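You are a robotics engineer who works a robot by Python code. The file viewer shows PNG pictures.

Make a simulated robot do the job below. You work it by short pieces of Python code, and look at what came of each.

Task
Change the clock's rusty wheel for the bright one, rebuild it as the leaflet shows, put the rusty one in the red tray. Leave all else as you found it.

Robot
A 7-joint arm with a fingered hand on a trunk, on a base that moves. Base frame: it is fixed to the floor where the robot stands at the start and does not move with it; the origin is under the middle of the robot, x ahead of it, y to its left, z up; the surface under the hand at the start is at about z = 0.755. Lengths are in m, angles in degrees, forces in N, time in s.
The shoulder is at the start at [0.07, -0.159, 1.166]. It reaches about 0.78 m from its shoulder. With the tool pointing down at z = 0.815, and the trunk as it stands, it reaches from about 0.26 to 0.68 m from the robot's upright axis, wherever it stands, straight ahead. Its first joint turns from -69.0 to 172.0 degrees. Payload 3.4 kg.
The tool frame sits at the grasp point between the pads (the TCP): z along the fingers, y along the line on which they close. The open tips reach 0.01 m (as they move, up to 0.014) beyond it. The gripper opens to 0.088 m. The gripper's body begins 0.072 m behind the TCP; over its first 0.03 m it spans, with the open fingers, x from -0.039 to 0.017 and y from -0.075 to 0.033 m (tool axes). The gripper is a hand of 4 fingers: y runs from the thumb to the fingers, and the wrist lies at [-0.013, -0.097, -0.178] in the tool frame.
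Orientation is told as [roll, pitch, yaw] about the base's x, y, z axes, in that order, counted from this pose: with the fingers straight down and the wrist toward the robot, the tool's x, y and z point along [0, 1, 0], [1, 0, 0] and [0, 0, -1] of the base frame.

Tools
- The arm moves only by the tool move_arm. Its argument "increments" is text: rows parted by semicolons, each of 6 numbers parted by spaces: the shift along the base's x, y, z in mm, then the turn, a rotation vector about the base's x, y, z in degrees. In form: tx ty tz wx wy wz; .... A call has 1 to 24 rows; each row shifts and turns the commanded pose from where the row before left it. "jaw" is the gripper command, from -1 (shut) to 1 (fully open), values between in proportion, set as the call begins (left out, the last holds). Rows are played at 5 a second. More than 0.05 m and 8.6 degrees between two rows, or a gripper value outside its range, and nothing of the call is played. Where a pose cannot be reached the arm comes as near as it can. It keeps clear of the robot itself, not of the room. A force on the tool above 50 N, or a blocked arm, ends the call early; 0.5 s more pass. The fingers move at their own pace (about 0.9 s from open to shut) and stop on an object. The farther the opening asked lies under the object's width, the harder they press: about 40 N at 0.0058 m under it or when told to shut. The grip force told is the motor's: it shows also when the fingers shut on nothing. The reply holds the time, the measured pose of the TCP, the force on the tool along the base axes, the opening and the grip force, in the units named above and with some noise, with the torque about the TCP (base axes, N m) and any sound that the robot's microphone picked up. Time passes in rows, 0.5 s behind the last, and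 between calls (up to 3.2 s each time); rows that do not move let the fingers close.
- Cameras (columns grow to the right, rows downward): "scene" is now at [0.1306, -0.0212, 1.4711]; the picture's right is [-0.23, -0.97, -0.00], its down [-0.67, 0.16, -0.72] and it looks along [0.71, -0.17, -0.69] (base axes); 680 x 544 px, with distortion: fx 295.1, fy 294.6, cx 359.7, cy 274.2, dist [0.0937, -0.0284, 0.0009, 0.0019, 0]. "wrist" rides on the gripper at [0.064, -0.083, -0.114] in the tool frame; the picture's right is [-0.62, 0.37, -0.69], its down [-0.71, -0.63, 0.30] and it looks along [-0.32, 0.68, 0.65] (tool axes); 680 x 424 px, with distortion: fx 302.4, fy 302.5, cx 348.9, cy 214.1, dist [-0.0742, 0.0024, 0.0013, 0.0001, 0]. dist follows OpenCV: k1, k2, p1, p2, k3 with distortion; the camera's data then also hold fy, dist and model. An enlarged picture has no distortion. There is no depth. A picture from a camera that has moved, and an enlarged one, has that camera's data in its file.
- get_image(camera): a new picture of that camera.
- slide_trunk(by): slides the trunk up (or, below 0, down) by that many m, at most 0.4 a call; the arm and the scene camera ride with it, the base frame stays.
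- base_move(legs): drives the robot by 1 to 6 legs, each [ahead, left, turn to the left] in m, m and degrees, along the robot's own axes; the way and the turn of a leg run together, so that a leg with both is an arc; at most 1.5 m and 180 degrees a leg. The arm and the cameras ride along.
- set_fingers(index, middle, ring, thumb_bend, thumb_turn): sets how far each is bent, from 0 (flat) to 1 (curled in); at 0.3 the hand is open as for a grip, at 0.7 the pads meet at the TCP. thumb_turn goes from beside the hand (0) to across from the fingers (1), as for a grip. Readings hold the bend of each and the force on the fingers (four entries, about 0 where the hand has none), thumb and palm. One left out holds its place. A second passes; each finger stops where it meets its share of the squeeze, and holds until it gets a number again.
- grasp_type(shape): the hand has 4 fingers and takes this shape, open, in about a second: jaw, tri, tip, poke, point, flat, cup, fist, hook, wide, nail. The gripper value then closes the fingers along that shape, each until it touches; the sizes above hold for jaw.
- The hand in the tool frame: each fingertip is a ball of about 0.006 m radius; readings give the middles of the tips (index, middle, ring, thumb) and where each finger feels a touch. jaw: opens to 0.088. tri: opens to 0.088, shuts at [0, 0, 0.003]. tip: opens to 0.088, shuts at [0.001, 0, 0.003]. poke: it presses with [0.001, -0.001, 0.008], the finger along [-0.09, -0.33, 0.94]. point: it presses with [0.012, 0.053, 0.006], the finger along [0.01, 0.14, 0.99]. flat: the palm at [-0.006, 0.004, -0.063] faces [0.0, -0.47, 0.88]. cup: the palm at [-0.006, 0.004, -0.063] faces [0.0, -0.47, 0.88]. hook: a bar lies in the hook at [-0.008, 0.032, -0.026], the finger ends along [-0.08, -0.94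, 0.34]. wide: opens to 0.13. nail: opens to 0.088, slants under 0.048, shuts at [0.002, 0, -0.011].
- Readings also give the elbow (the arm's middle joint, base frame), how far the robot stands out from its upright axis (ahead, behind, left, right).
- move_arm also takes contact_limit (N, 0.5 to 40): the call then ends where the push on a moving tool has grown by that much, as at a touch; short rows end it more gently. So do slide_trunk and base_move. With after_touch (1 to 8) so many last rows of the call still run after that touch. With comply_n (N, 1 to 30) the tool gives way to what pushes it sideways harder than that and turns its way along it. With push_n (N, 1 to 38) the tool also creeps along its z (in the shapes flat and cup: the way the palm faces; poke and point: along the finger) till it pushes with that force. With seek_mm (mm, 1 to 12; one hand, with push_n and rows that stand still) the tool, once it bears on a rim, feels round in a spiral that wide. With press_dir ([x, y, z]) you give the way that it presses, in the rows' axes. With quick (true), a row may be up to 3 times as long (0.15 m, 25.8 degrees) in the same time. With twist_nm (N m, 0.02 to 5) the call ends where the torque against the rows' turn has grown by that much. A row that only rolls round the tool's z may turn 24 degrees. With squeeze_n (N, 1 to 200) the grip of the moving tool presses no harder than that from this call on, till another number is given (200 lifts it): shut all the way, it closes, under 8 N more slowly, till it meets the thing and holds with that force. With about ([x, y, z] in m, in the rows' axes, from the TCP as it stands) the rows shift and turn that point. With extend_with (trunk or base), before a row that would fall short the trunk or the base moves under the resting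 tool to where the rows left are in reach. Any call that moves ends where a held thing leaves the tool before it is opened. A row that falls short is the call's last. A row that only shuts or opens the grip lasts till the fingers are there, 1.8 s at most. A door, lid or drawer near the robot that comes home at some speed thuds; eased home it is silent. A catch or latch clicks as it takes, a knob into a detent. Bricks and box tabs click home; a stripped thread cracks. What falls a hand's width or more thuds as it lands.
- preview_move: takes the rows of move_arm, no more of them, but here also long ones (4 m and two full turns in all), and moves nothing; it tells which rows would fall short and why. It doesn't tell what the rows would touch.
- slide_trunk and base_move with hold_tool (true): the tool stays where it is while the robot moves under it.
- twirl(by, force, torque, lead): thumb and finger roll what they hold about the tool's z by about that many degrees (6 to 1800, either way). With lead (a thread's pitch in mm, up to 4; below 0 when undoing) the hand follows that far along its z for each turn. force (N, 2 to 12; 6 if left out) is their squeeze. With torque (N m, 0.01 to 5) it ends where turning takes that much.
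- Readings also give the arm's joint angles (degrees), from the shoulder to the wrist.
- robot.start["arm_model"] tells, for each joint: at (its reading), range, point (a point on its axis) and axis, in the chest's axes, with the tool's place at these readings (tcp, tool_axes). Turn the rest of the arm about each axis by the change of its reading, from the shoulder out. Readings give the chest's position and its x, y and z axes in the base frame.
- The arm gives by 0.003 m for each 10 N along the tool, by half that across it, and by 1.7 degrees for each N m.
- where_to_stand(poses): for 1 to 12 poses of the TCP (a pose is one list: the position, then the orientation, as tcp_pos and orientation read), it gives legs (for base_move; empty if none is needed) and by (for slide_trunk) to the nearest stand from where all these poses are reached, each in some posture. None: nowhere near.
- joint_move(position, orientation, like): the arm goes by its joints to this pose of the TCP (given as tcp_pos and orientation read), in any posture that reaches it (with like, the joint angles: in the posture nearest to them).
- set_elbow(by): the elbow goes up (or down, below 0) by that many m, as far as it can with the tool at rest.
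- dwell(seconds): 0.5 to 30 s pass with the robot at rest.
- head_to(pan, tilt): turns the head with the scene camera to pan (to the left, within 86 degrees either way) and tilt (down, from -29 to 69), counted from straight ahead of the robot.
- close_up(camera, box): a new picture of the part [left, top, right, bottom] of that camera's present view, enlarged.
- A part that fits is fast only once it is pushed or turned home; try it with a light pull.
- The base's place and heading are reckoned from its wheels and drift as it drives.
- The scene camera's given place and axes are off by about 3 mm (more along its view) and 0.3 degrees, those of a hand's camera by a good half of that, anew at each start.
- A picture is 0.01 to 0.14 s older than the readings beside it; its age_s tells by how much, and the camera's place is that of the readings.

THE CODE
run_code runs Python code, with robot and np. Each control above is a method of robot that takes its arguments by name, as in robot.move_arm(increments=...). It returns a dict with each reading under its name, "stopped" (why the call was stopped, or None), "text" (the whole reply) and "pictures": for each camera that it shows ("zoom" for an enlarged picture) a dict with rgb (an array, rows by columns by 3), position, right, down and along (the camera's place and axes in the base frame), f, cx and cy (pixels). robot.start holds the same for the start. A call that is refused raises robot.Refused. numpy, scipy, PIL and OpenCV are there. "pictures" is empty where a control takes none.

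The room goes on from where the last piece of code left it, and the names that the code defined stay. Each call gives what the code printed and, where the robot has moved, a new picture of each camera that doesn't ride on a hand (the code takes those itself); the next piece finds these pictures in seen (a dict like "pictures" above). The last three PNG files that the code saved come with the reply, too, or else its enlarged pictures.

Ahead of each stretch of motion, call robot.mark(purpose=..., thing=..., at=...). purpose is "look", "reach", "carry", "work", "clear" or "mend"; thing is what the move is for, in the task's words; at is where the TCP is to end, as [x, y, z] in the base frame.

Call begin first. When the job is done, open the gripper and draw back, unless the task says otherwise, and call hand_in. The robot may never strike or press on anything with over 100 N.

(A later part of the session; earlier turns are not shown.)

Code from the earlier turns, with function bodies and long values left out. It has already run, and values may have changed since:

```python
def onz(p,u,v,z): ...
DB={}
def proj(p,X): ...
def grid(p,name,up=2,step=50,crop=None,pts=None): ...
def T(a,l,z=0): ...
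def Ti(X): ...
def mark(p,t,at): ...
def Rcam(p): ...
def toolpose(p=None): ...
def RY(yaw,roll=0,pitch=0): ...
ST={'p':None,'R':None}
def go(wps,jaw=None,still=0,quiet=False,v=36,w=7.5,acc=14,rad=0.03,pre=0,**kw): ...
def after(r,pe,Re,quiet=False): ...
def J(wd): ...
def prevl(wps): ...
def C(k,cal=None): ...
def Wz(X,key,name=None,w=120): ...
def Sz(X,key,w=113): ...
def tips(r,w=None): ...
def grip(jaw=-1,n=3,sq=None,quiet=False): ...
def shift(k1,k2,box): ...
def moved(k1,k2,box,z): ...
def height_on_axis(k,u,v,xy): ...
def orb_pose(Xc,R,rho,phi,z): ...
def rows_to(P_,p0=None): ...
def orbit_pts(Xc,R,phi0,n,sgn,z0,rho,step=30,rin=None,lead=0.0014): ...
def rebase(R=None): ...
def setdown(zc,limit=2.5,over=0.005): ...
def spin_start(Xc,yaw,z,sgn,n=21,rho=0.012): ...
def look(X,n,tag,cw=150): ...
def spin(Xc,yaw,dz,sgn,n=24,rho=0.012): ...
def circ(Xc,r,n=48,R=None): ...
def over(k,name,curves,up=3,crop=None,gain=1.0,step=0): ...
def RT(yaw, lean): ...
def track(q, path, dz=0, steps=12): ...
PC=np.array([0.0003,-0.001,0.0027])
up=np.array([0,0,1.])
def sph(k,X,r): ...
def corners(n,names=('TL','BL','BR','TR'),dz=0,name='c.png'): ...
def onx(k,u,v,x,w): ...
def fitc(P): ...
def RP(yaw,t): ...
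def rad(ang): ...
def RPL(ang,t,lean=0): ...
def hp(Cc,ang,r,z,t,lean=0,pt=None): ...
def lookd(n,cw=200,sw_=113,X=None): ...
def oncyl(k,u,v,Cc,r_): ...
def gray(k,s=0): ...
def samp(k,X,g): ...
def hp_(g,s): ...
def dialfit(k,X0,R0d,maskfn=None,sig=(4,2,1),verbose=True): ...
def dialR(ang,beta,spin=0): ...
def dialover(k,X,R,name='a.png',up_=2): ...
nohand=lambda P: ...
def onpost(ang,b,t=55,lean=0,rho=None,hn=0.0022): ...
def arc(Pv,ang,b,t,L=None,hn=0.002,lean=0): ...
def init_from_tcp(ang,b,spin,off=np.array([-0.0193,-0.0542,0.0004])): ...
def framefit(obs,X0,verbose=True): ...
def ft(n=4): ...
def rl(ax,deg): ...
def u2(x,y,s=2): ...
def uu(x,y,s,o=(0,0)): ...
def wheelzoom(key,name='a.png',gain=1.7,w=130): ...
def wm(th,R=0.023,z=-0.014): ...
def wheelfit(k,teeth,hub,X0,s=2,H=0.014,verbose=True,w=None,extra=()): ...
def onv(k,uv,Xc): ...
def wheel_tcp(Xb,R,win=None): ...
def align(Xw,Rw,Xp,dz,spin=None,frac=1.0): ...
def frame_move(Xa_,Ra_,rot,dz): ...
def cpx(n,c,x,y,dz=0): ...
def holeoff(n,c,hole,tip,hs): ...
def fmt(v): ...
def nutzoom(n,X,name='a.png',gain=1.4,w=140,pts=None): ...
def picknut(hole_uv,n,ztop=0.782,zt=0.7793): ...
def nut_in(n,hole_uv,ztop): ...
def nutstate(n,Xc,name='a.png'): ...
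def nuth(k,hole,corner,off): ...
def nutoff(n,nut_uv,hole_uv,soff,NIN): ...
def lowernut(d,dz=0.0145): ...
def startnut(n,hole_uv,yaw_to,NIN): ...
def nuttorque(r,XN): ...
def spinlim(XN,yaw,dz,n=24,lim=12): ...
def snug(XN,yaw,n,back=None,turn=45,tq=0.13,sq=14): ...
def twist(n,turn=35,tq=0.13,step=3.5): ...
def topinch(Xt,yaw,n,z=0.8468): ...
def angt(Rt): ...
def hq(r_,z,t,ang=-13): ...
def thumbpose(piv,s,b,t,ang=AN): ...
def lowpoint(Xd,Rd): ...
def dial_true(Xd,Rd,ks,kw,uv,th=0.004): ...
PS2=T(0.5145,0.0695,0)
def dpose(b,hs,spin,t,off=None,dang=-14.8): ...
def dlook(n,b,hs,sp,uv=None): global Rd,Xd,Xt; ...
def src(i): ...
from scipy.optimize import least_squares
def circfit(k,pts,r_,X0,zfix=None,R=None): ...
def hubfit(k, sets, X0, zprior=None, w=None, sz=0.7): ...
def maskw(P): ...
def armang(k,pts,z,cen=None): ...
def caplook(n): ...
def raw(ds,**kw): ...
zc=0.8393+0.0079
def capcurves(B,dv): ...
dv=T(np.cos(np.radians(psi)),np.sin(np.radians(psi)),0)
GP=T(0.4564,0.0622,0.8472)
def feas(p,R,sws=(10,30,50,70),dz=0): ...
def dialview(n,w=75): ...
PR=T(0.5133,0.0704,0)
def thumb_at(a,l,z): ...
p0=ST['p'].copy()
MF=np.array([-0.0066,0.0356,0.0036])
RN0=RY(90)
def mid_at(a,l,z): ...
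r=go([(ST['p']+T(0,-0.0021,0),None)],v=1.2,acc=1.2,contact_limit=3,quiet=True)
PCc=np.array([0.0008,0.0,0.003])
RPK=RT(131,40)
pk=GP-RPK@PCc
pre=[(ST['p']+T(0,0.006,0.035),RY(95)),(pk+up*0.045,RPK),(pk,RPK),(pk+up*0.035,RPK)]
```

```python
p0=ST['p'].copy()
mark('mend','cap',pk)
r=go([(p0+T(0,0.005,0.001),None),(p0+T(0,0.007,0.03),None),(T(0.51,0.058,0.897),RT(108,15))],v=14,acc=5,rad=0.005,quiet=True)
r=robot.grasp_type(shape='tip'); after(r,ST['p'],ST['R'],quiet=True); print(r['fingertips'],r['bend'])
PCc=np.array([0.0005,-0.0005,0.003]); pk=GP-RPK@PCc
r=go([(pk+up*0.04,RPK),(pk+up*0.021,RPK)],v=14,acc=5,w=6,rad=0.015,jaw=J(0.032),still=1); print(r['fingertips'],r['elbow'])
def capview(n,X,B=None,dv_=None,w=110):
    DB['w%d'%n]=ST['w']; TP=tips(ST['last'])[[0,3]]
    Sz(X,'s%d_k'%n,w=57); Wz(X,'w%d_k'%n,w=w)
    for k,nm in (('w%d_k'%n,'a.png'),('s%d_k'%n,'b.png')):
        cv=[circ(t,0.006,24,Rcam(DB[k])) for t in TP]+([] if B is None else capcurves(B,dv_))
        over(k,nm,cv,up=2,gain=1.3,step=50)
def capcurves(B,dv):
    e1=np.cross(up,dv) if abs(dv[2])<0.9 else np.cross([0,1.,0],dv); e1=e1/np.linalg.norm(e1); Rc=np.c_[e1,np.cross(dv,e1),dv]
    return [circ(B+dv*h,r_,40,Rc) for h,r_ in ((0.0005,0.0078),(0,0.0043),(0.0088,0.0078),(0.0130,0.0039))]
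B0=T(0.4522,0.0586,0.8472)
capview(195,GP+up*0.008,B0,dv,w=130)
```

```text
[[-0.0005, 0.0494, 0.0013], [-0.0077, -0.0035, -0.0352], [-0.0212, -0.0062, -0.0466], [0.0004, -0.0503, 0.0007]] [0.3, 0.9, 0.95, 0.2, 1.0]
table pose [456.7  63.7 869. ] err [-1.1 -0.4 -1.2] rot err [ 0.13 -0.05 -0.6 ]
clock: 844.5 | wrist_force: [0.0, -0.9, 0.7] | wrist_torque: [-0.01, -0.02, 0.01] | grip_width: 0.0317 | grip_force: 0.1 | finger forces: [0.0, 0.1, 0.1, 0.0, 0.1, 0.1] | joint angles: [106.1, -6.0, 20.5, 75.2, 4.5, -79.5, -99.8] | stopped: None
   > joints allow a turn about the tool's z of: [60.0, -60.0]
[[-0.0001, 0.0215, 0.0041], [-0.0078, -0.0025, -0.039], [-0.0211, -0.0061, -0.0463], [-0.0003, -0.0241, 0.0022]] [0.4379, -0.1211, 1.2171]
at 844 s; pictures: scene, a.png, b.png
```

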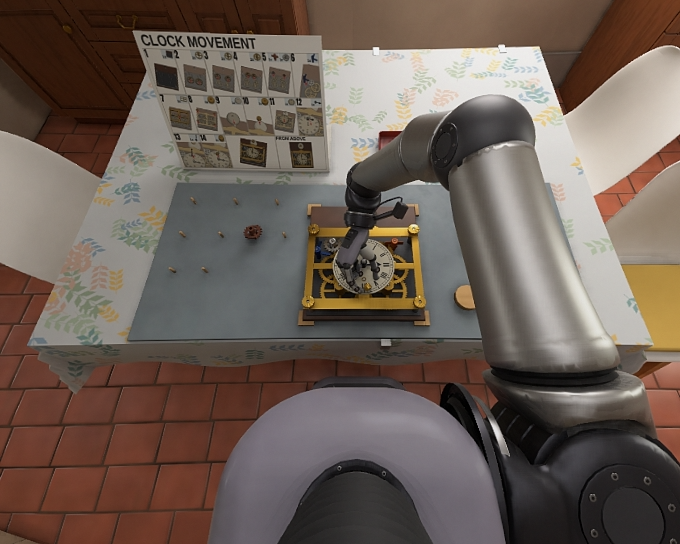

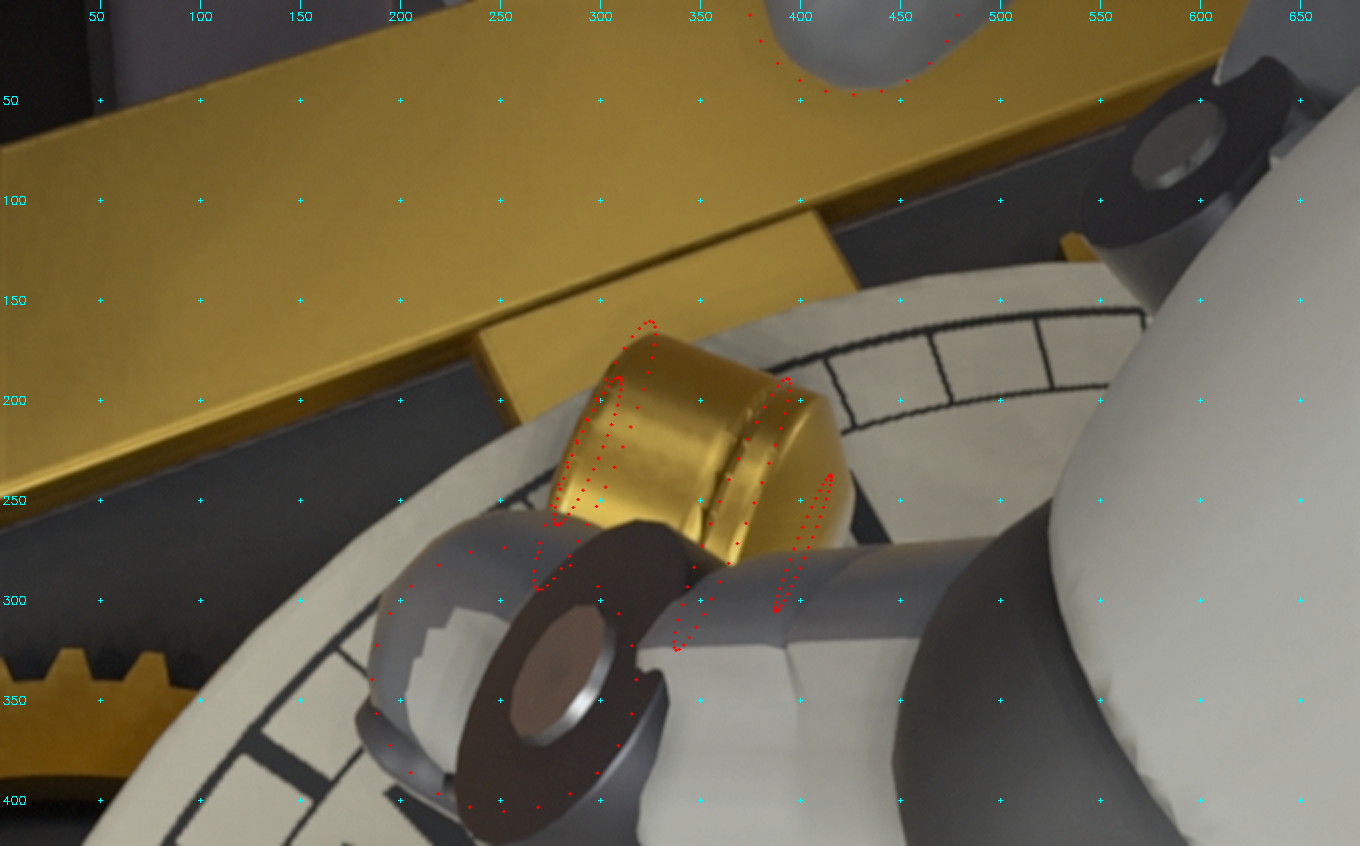

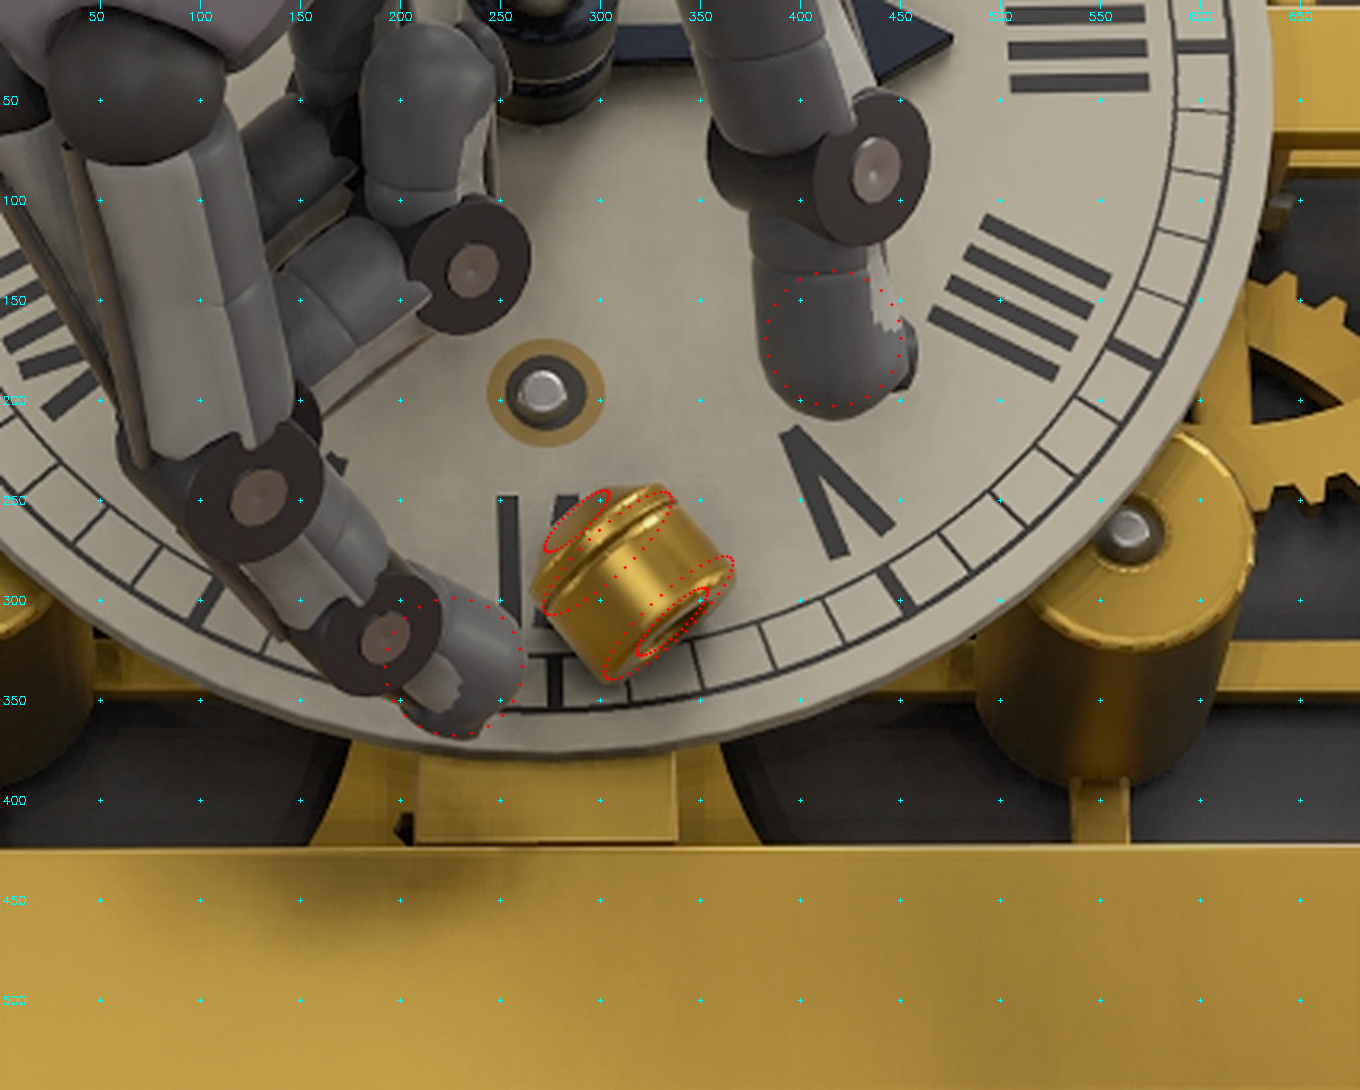

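```python
tp,Rt=toolpose(ST['w']); TP=tips(ST['last'])[[0,3]]
G2=B0+dv*0.0062
mid=tp+Rt@np.array([0.0,-0.0005,0.0031]); dl=G2-mid; print((Ti(dl)*1000).round(1),'along',dl@dv*1000,'across',dl@Rt[:,1]*1000)
r=go([(ST['p']+dl*[1,1,0]-up*0.006,None),(ST['p']+dl+up*0.0002,None)],v=4,acc=3,rad=0.002,jaw=J(0.026),contact_limit=2); print(r['fingertips'],r.get('touch'))
print((np.array([Ti(t) for t in tips(r)])*1000).round(1).tolist())
capview(196,GP,B0,dv,w=130)
```

```text
[  1.4   0.6 -19.4] along 1.423516244713524 across -0.4482458202999913
table pose [459.6  65.6 848.2] err [ 0.4  0.9 -2.8] rot err [ 0.19 -0.17 -0.62]
clock: 846.2 | wrist_force: [0.1, -0.2, -0.1] | wrist_torque: [-0.01, -0.02, -0.04] | grip_width: 0.0271 | grip_force: 0.0 | finger forces: [0.0, 0.0, 0.0, 0.1, 0.0, 0.1] | joint angles: [102.5, -6.6, 20.0, 72.0, 3.9, -79.0, -100.1] | stopped: None
   > joints allow a turn about the tool's z of: [60.0, -50.0]
[[-0.0007, 0.0191, 0.0024], [-0.0078, -0.0025, -0.039], [-0.0211, -0.0061, -0.0463], [0.0003, -0.0187, 0.0014]] None
[[446.5, 79.5, 845.9], [484.8, 83.7, 873.1], [498.5, 90.6, 870.2], [470.9, 50.6, 847.2]]
at 846 s; pictures: scene, a.png, b.png
```

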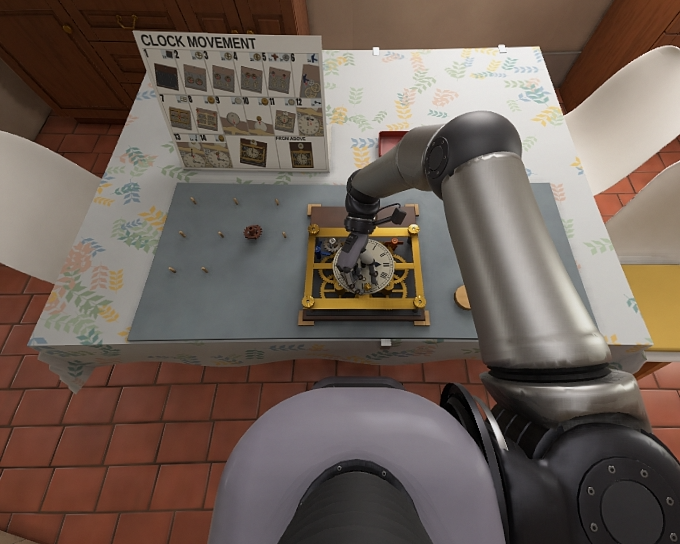

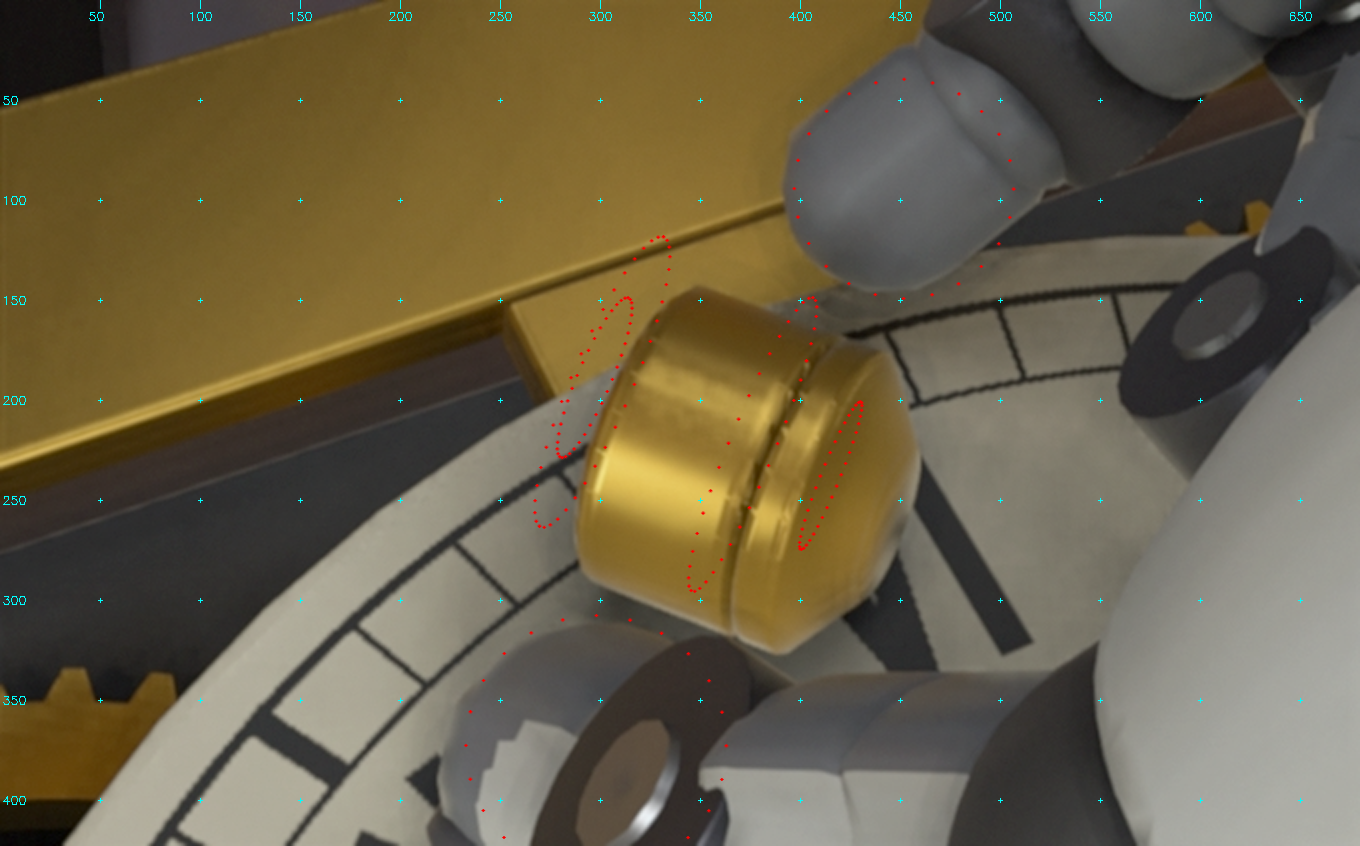

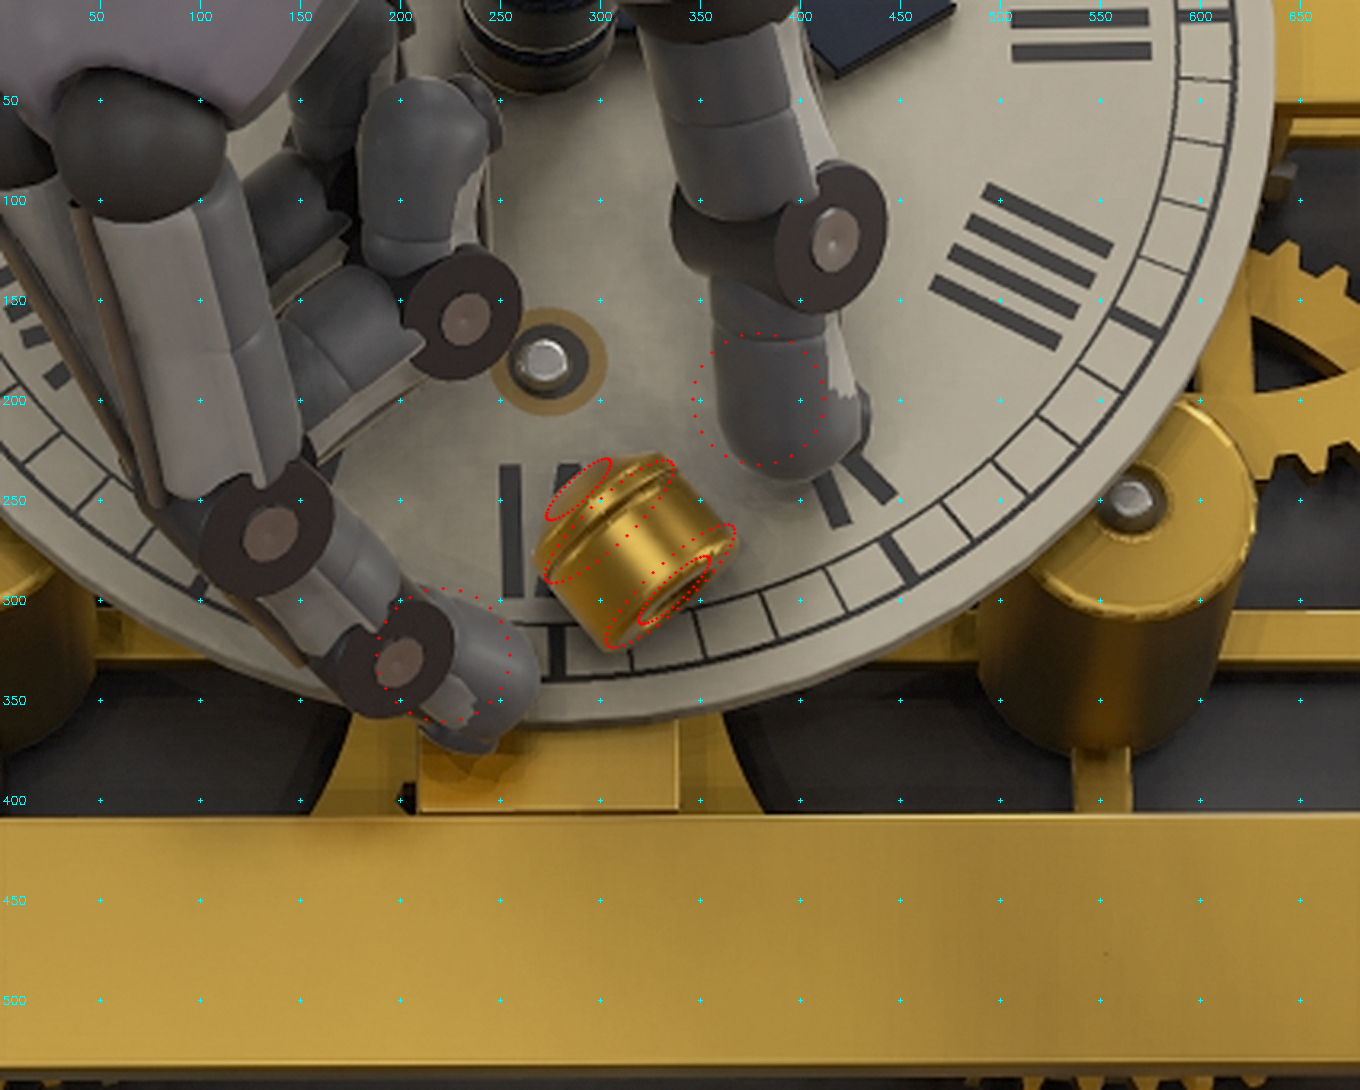

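```python
TP=tips(ST['last'])[[0,3]]; ks,kw='s196_k','w196_k'
capm=B0+dv*0.0045
def f(x):
    d=T(*x)/1000
    a=(proj(C(ks),TP+d)-np.array([[238,342],[391,208]])).ravel()/5.5
    b=(proj(C(kw),(capm-d)[None])[0]-proj(C(kw),capm[None])[0]-np.array([21,26]))/10*1.4
    return np.r_[a,b]
s=least_squares(f,[0,0,0.]); print(s.x.round(2),s.fun.round(2))
d=T(*s.x)/1000; tp,Rt=toolpose(ST['w'])
mid=tp+d+Rt@np.array([0.0,-0.0003,0.0028]); print('pinch point rel. base: along',(mid-B0)@dv*1000,'across',(mid-B0)@Rt[:,1]*1000,'up',(mid-B0)[2]*1000)
for t in TP+d: print((t-B0)@dv*1000,(t-B0)@Rt[:,1]*1000,(t-B0)[2]*1000)
```

```text
[-2.79 -1.96  1.85] [-1.06 -0.72 -0.12  0.23  0.93 -0.05]
pinch point rel. base: along 4.9694509728570795 across 0.5215106316272998 up 0.6502791761172633
5.972614630857829 19.921510631627324 0.5385848284213957
5.435625678725216 -17.878489368372705 1.8914143141329776
at 846 s; pictures: none, as the robot has not moved
```

```python
r=grip(-1,3,4); print(r.get('touch'))
capview(197,GP,None,None,w=130)
```

```text
table pose [459.5  65.9 848.6] err [ 0.3  1.2 -2.4] rot err [ 0.21 -0.17 -0.63]
clock: 847.9 | wrist_force: [-1.5, 0.6, 0.8] | wrist_torque: [0.0, 0.05, -0.01] | grip_width: 0.0102 | grip_force: 2.8 | finger forces: [3.6, 0.0, 0.1, 0.1, 3.1, 0.0] | joint angles: [102.5, -6.6, 20.0, 72.1, 3.9, -79.1, -100.1] | stopped: None
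   > mean force: [-0.18, 0.19, 0.75]
   > touch: [[0.0, 0.0076, 0.0047], -, -, [-0.0013, -0.009, 0.0035]]
   > joints allow a turn about the tool's z of: [60.0, -50.0]
   tips [[0.001, 0.0115, 0.0042], [-0.0073, -0.0022, -0.0453], [-0.0212, -0.0051, -0.0506], [-0.0002, -0.0136, 0.0023]]
[[0.0, 0.0076, 0.0047], None, None, [-0.0013, -0.009, 0.0035]]
at 848 s; pictures: scene, a.png, b.png
```

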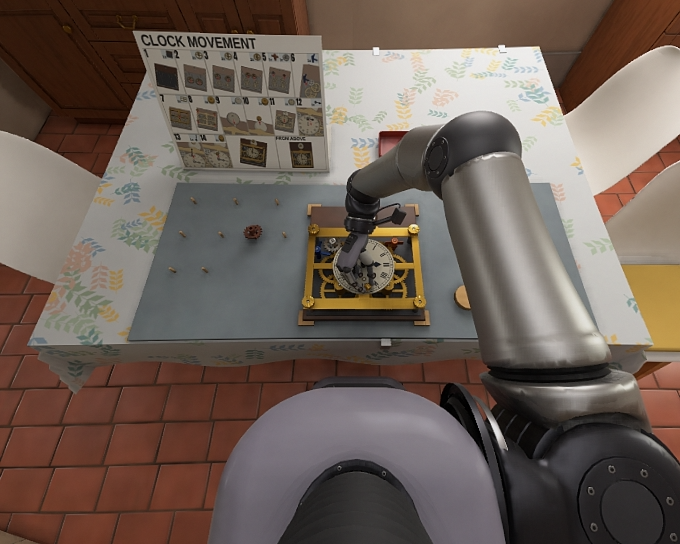

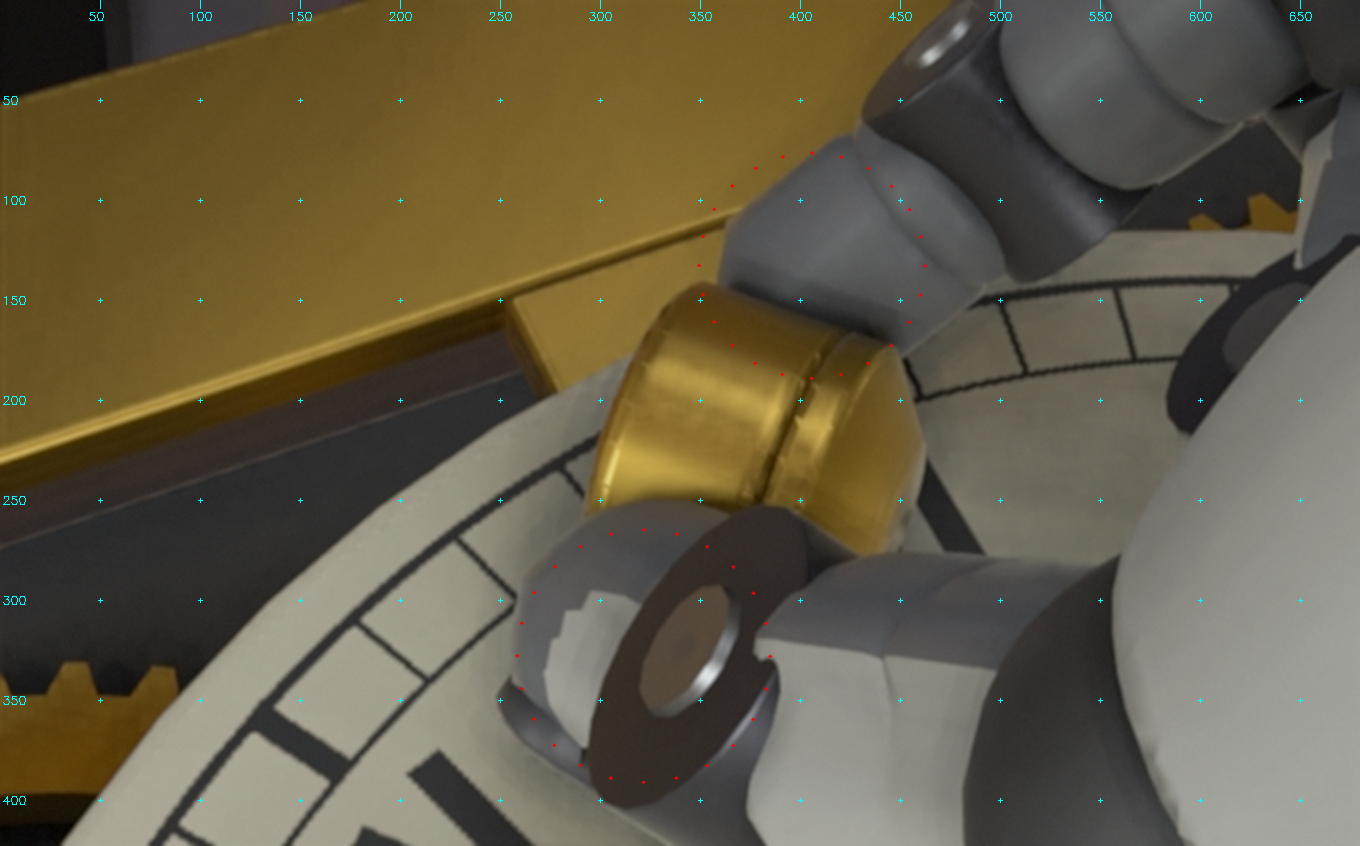

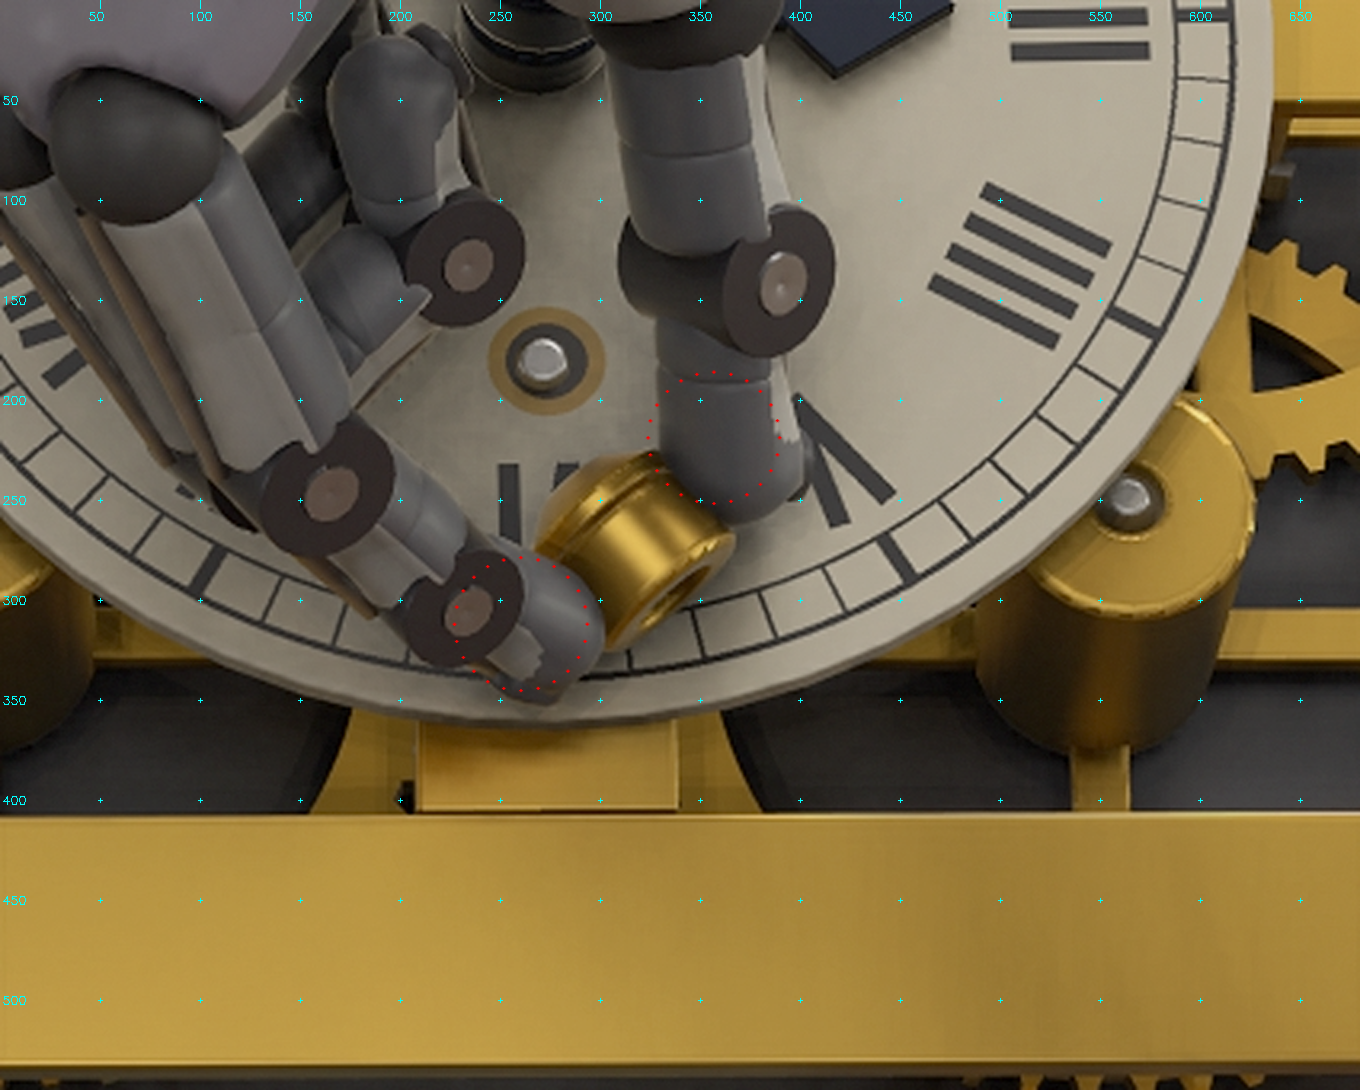

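```python
tp,Rt=toolpose(ST['w']); Bt=Rt.T@(B0-T(-0.0022,-0.002,0.0012)-tp); Dt=Rt.T@dv; print(Bt*1000,Dt)
p0=ST['p'].copy()
r=go([(p0+up*0.010,None)],v=4,acc=2.5,still=1); print(r.get('touch'),r['fingertips'])
tp,Rt=toolpose(ST['w']); capview(198,tp+Rt@np.array([0,0,0.003]),tp+Rt@Bt,Rt@Dt,w=130)
```

```text
[ 3.94814783 -0.74322342  6.61861876] [-0.76881752  0.01092992 -0.63937482]
table pose [459.3  63.7 859.8] err [ 0.1 -1.  -1.2] rot err [ 0.13 -0.19 -0.63]
clock: 849.0 | wrist_force: [-0.3, -0.4, 0.2] | wrist_torque: [-0.02, 0.03, -0.02] | grip_width: 0.0094 | grip_force: 0.1 | finger forces: [0.0, 0.0, 0.0, 0.1, 0.0, 0.1] | joint angles: [104.3, -6.2, 20.4, 73.4, 4.0, -79.4, -99.9] | stopped: None
   > joints allow a turn about the tool's z of: [60.0, -60.0]
None [[0.0022, 0.0065, 0.0021], [-0.0073, -0.0022, -0.0453], [-0.0212, -0.0051, -0.0506], [-0.0001, -0.0077, 0.0011]]
at 849 s; pictures: scene, a.png, b.png
```

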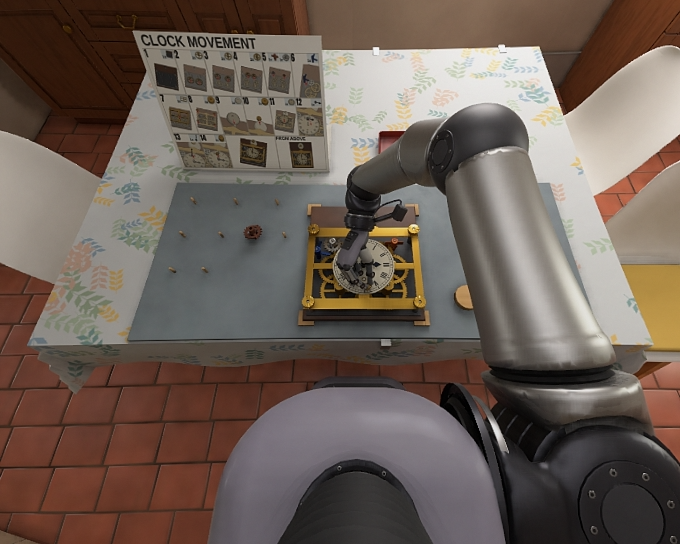

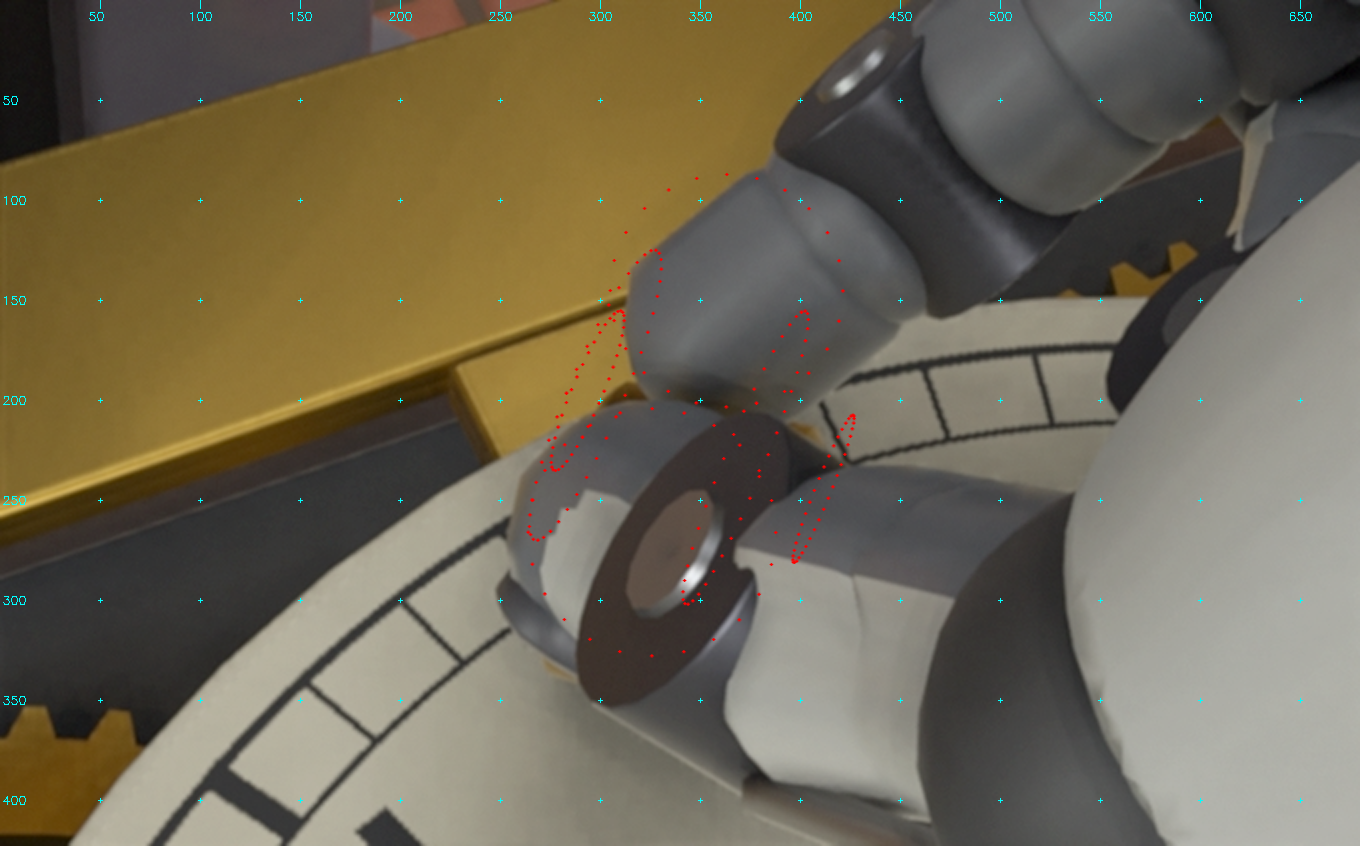

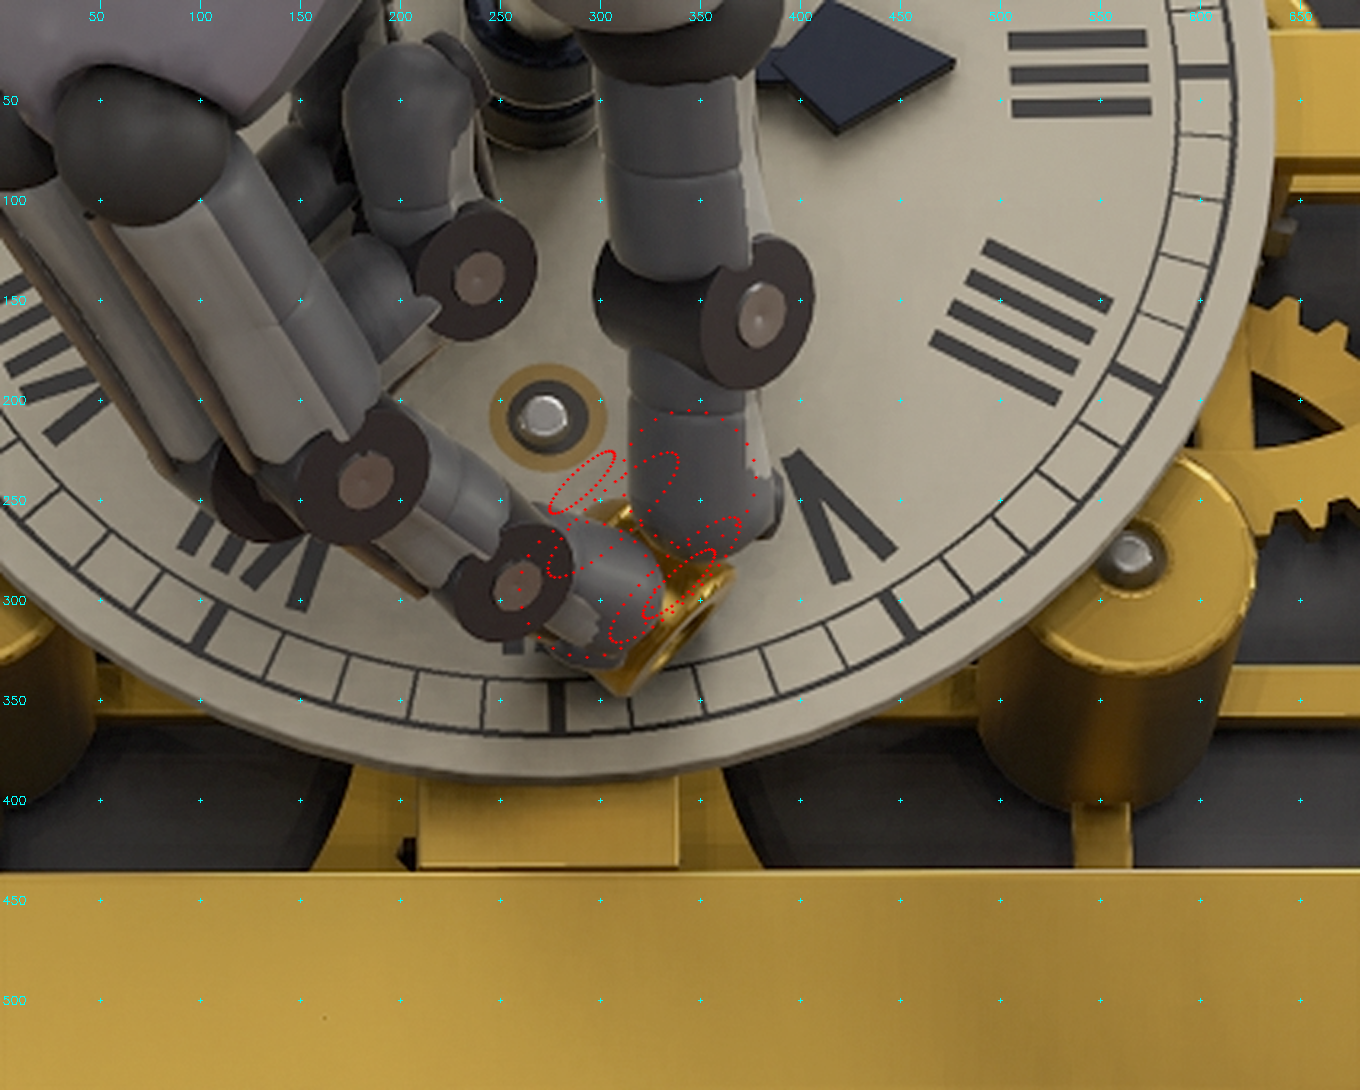

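```python
r=grip(J(0.026),2)
capview(199,GP,B0,dv,w=130)
```

```text
table pose [459.4  63.7 859.7] err [ 0.2 -1.  -1.3] rot err [ 0.12 -0.19 -0.63]
clock: 850.4 | wrist_force: [-0.4, 0.4, 0.1] | wrist_torque: [-0.02, 0.0, 0.0] | grip_width: 0.0263 | grip_force: 0.1 | finger forces: [0.0, 0.0, 0.0, 0.0, 0.0, 0.0] | joint angles: [104.3, -6.2, 20.3, 73.4, 4.0, -79.4, -99.9] | stopped: None
   > mean force: [0.11, 0.03, -0.15]
   > joints allow a turn about the tool's z of: [60.0, -60.0]
   tips [[-0.0006, 0.0194, 0.0032], [-0.007, -0.0032, -0.0387], [-0.0206, -0.0058, -0.0458], [0.0001, -0.0198, 0.0023]]
at 850 s; pictures: scene, a.png, b.png
```

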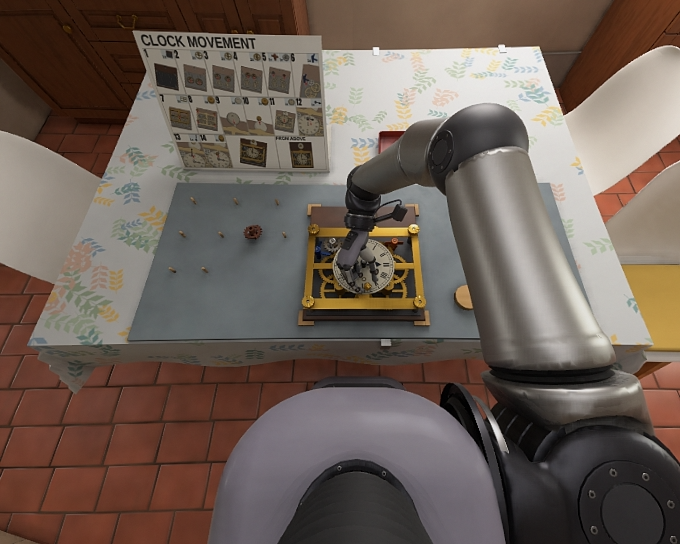

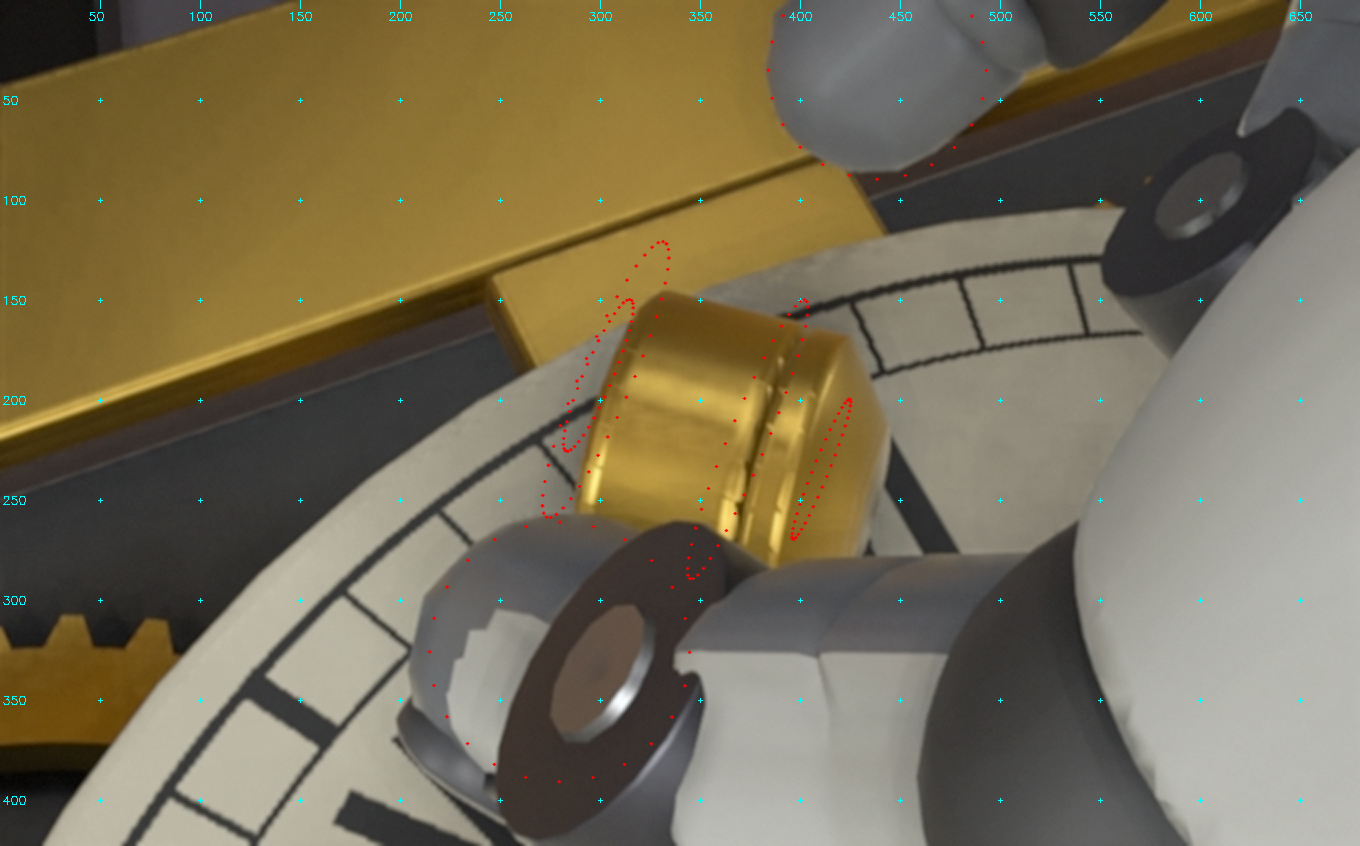

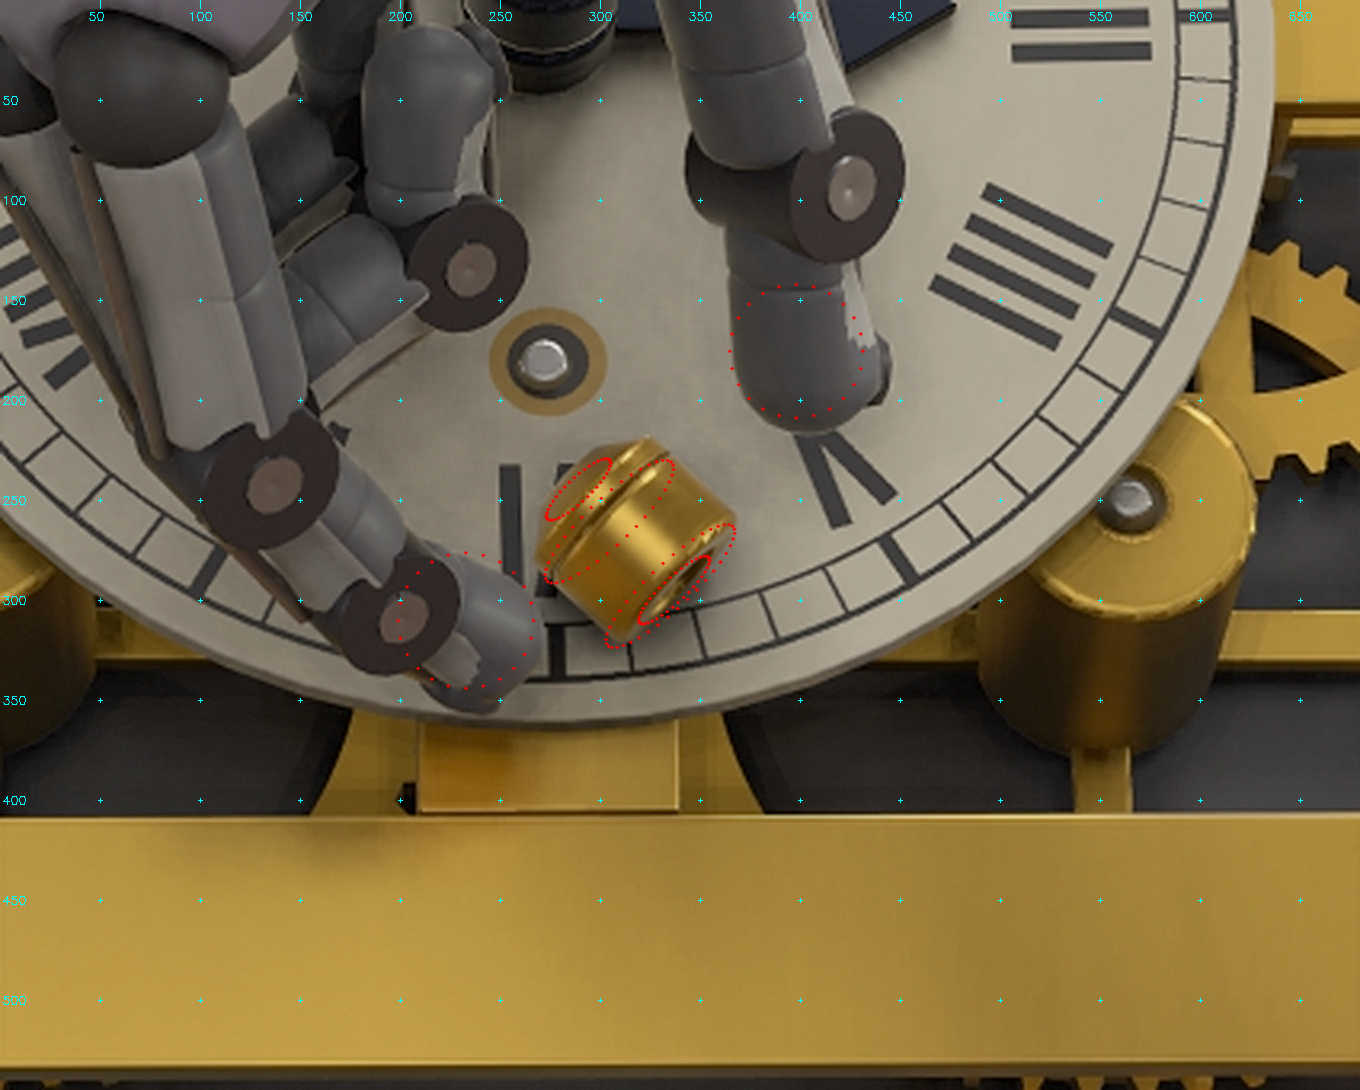

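```python
k='s199_k'
A=[onz(C(k),u,v,zc) for u,v in ((270,283),(311,322),(325,219),(368,257))]
A0_=[onz(C('s196_k'),u,v,zc) for u,v in ((269,283),(306,325),(331,227),(367,269))]
for AA in (A0_,A):
    d1=Ti(AA[0]-AA[1]); d2=Ti(AA[2]-AA[3]); print(np.degrees(np.arctan2(d1[1],d1[0])),np.degrees(np.arctan2(d2[1],d2[0])),(Ti(np.mean(AA,0))*1000).round(1))
sh=np.mean(A,0)-np.mean(A0_,0); psi2=47.0; dv2=T(np.cos(np.radians(psi2)),np.sin(np.radians(psi2)),0)
B1=B0+dv*0.005+sh-dv2*0.005
over(k,'c.png',capcurves(B1,dv2),up=5,crop=(240,190,400,340))
RPK2=RT(90+psi2,40); pin0=p0+RPK@PCc
pin1=pin0+sh+dv2*0.0009-RPK2[:,1]*0.0008
pn=pin1-RPK2@PCc
r=go([(pn+up*0.005,RPK2)],v=3,w=3,acc=3,jaw=J(0.022),quiet=True)
r=go([(pn-up*0.005,RPK2)],v=1.2,acc=1.2,contact_limit=1.5); print(r['fingertips'],r.get('touch')); print((Ti(pn)*1000).round(1))
capview(200,GP,B1,dv2,w=130)
```

```text
39.050849740075854 37.831200309287695 [455.8  61.9 847.2]
44.106910503869436 45.82687706217667 [457.   61.8 847.2]
table pose [460.8  64.2 849.4] err [-0.5 -0.7  3.5] rot err [ 0.24 -0.1  -0.55]
clock: 853.6 | wrist_force: [0.9, 0.7, 0.0] | wrist_torque: [0.02, -0.02, 0.01] | grip_width: 0.0228 | grip_force: 0.0 | finger forces: [0.1, 0.0, 0.1, 0.0, 1.3, 0.0] | joint angles: [101.5, -8.9, 20.3, 69.4, 1.0, -81.9, -102.1] | stopped: stopped in row 9: the force on the tool changed by as much as was asked; the commanded pose now lies on the row's line, as far along as the tool got
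   > touch: [-, -, -, [-0.0037, -0.0192, 0.0102]]
   > joints allow a turn about the tool's z of: [70.0, -50.0]
   > stopped in row 9: the force on the tool changed by as much as was asked; the commanded pose now lies on the row's line, as far along as the tool got
[[0.0015, 0.0177, 0.0033], [-0.007, -0.0032, -0.0387], [-0.0206, -0.0058, -0.0458], [-0.0006, -0.0185, 0.0033]] [None, None, None, [-0.0037, -0.0192, 0.0102]]
[461.3  64.9 850.9]
at 854 s; pictures: scene, c.png, a.png, b.png
```

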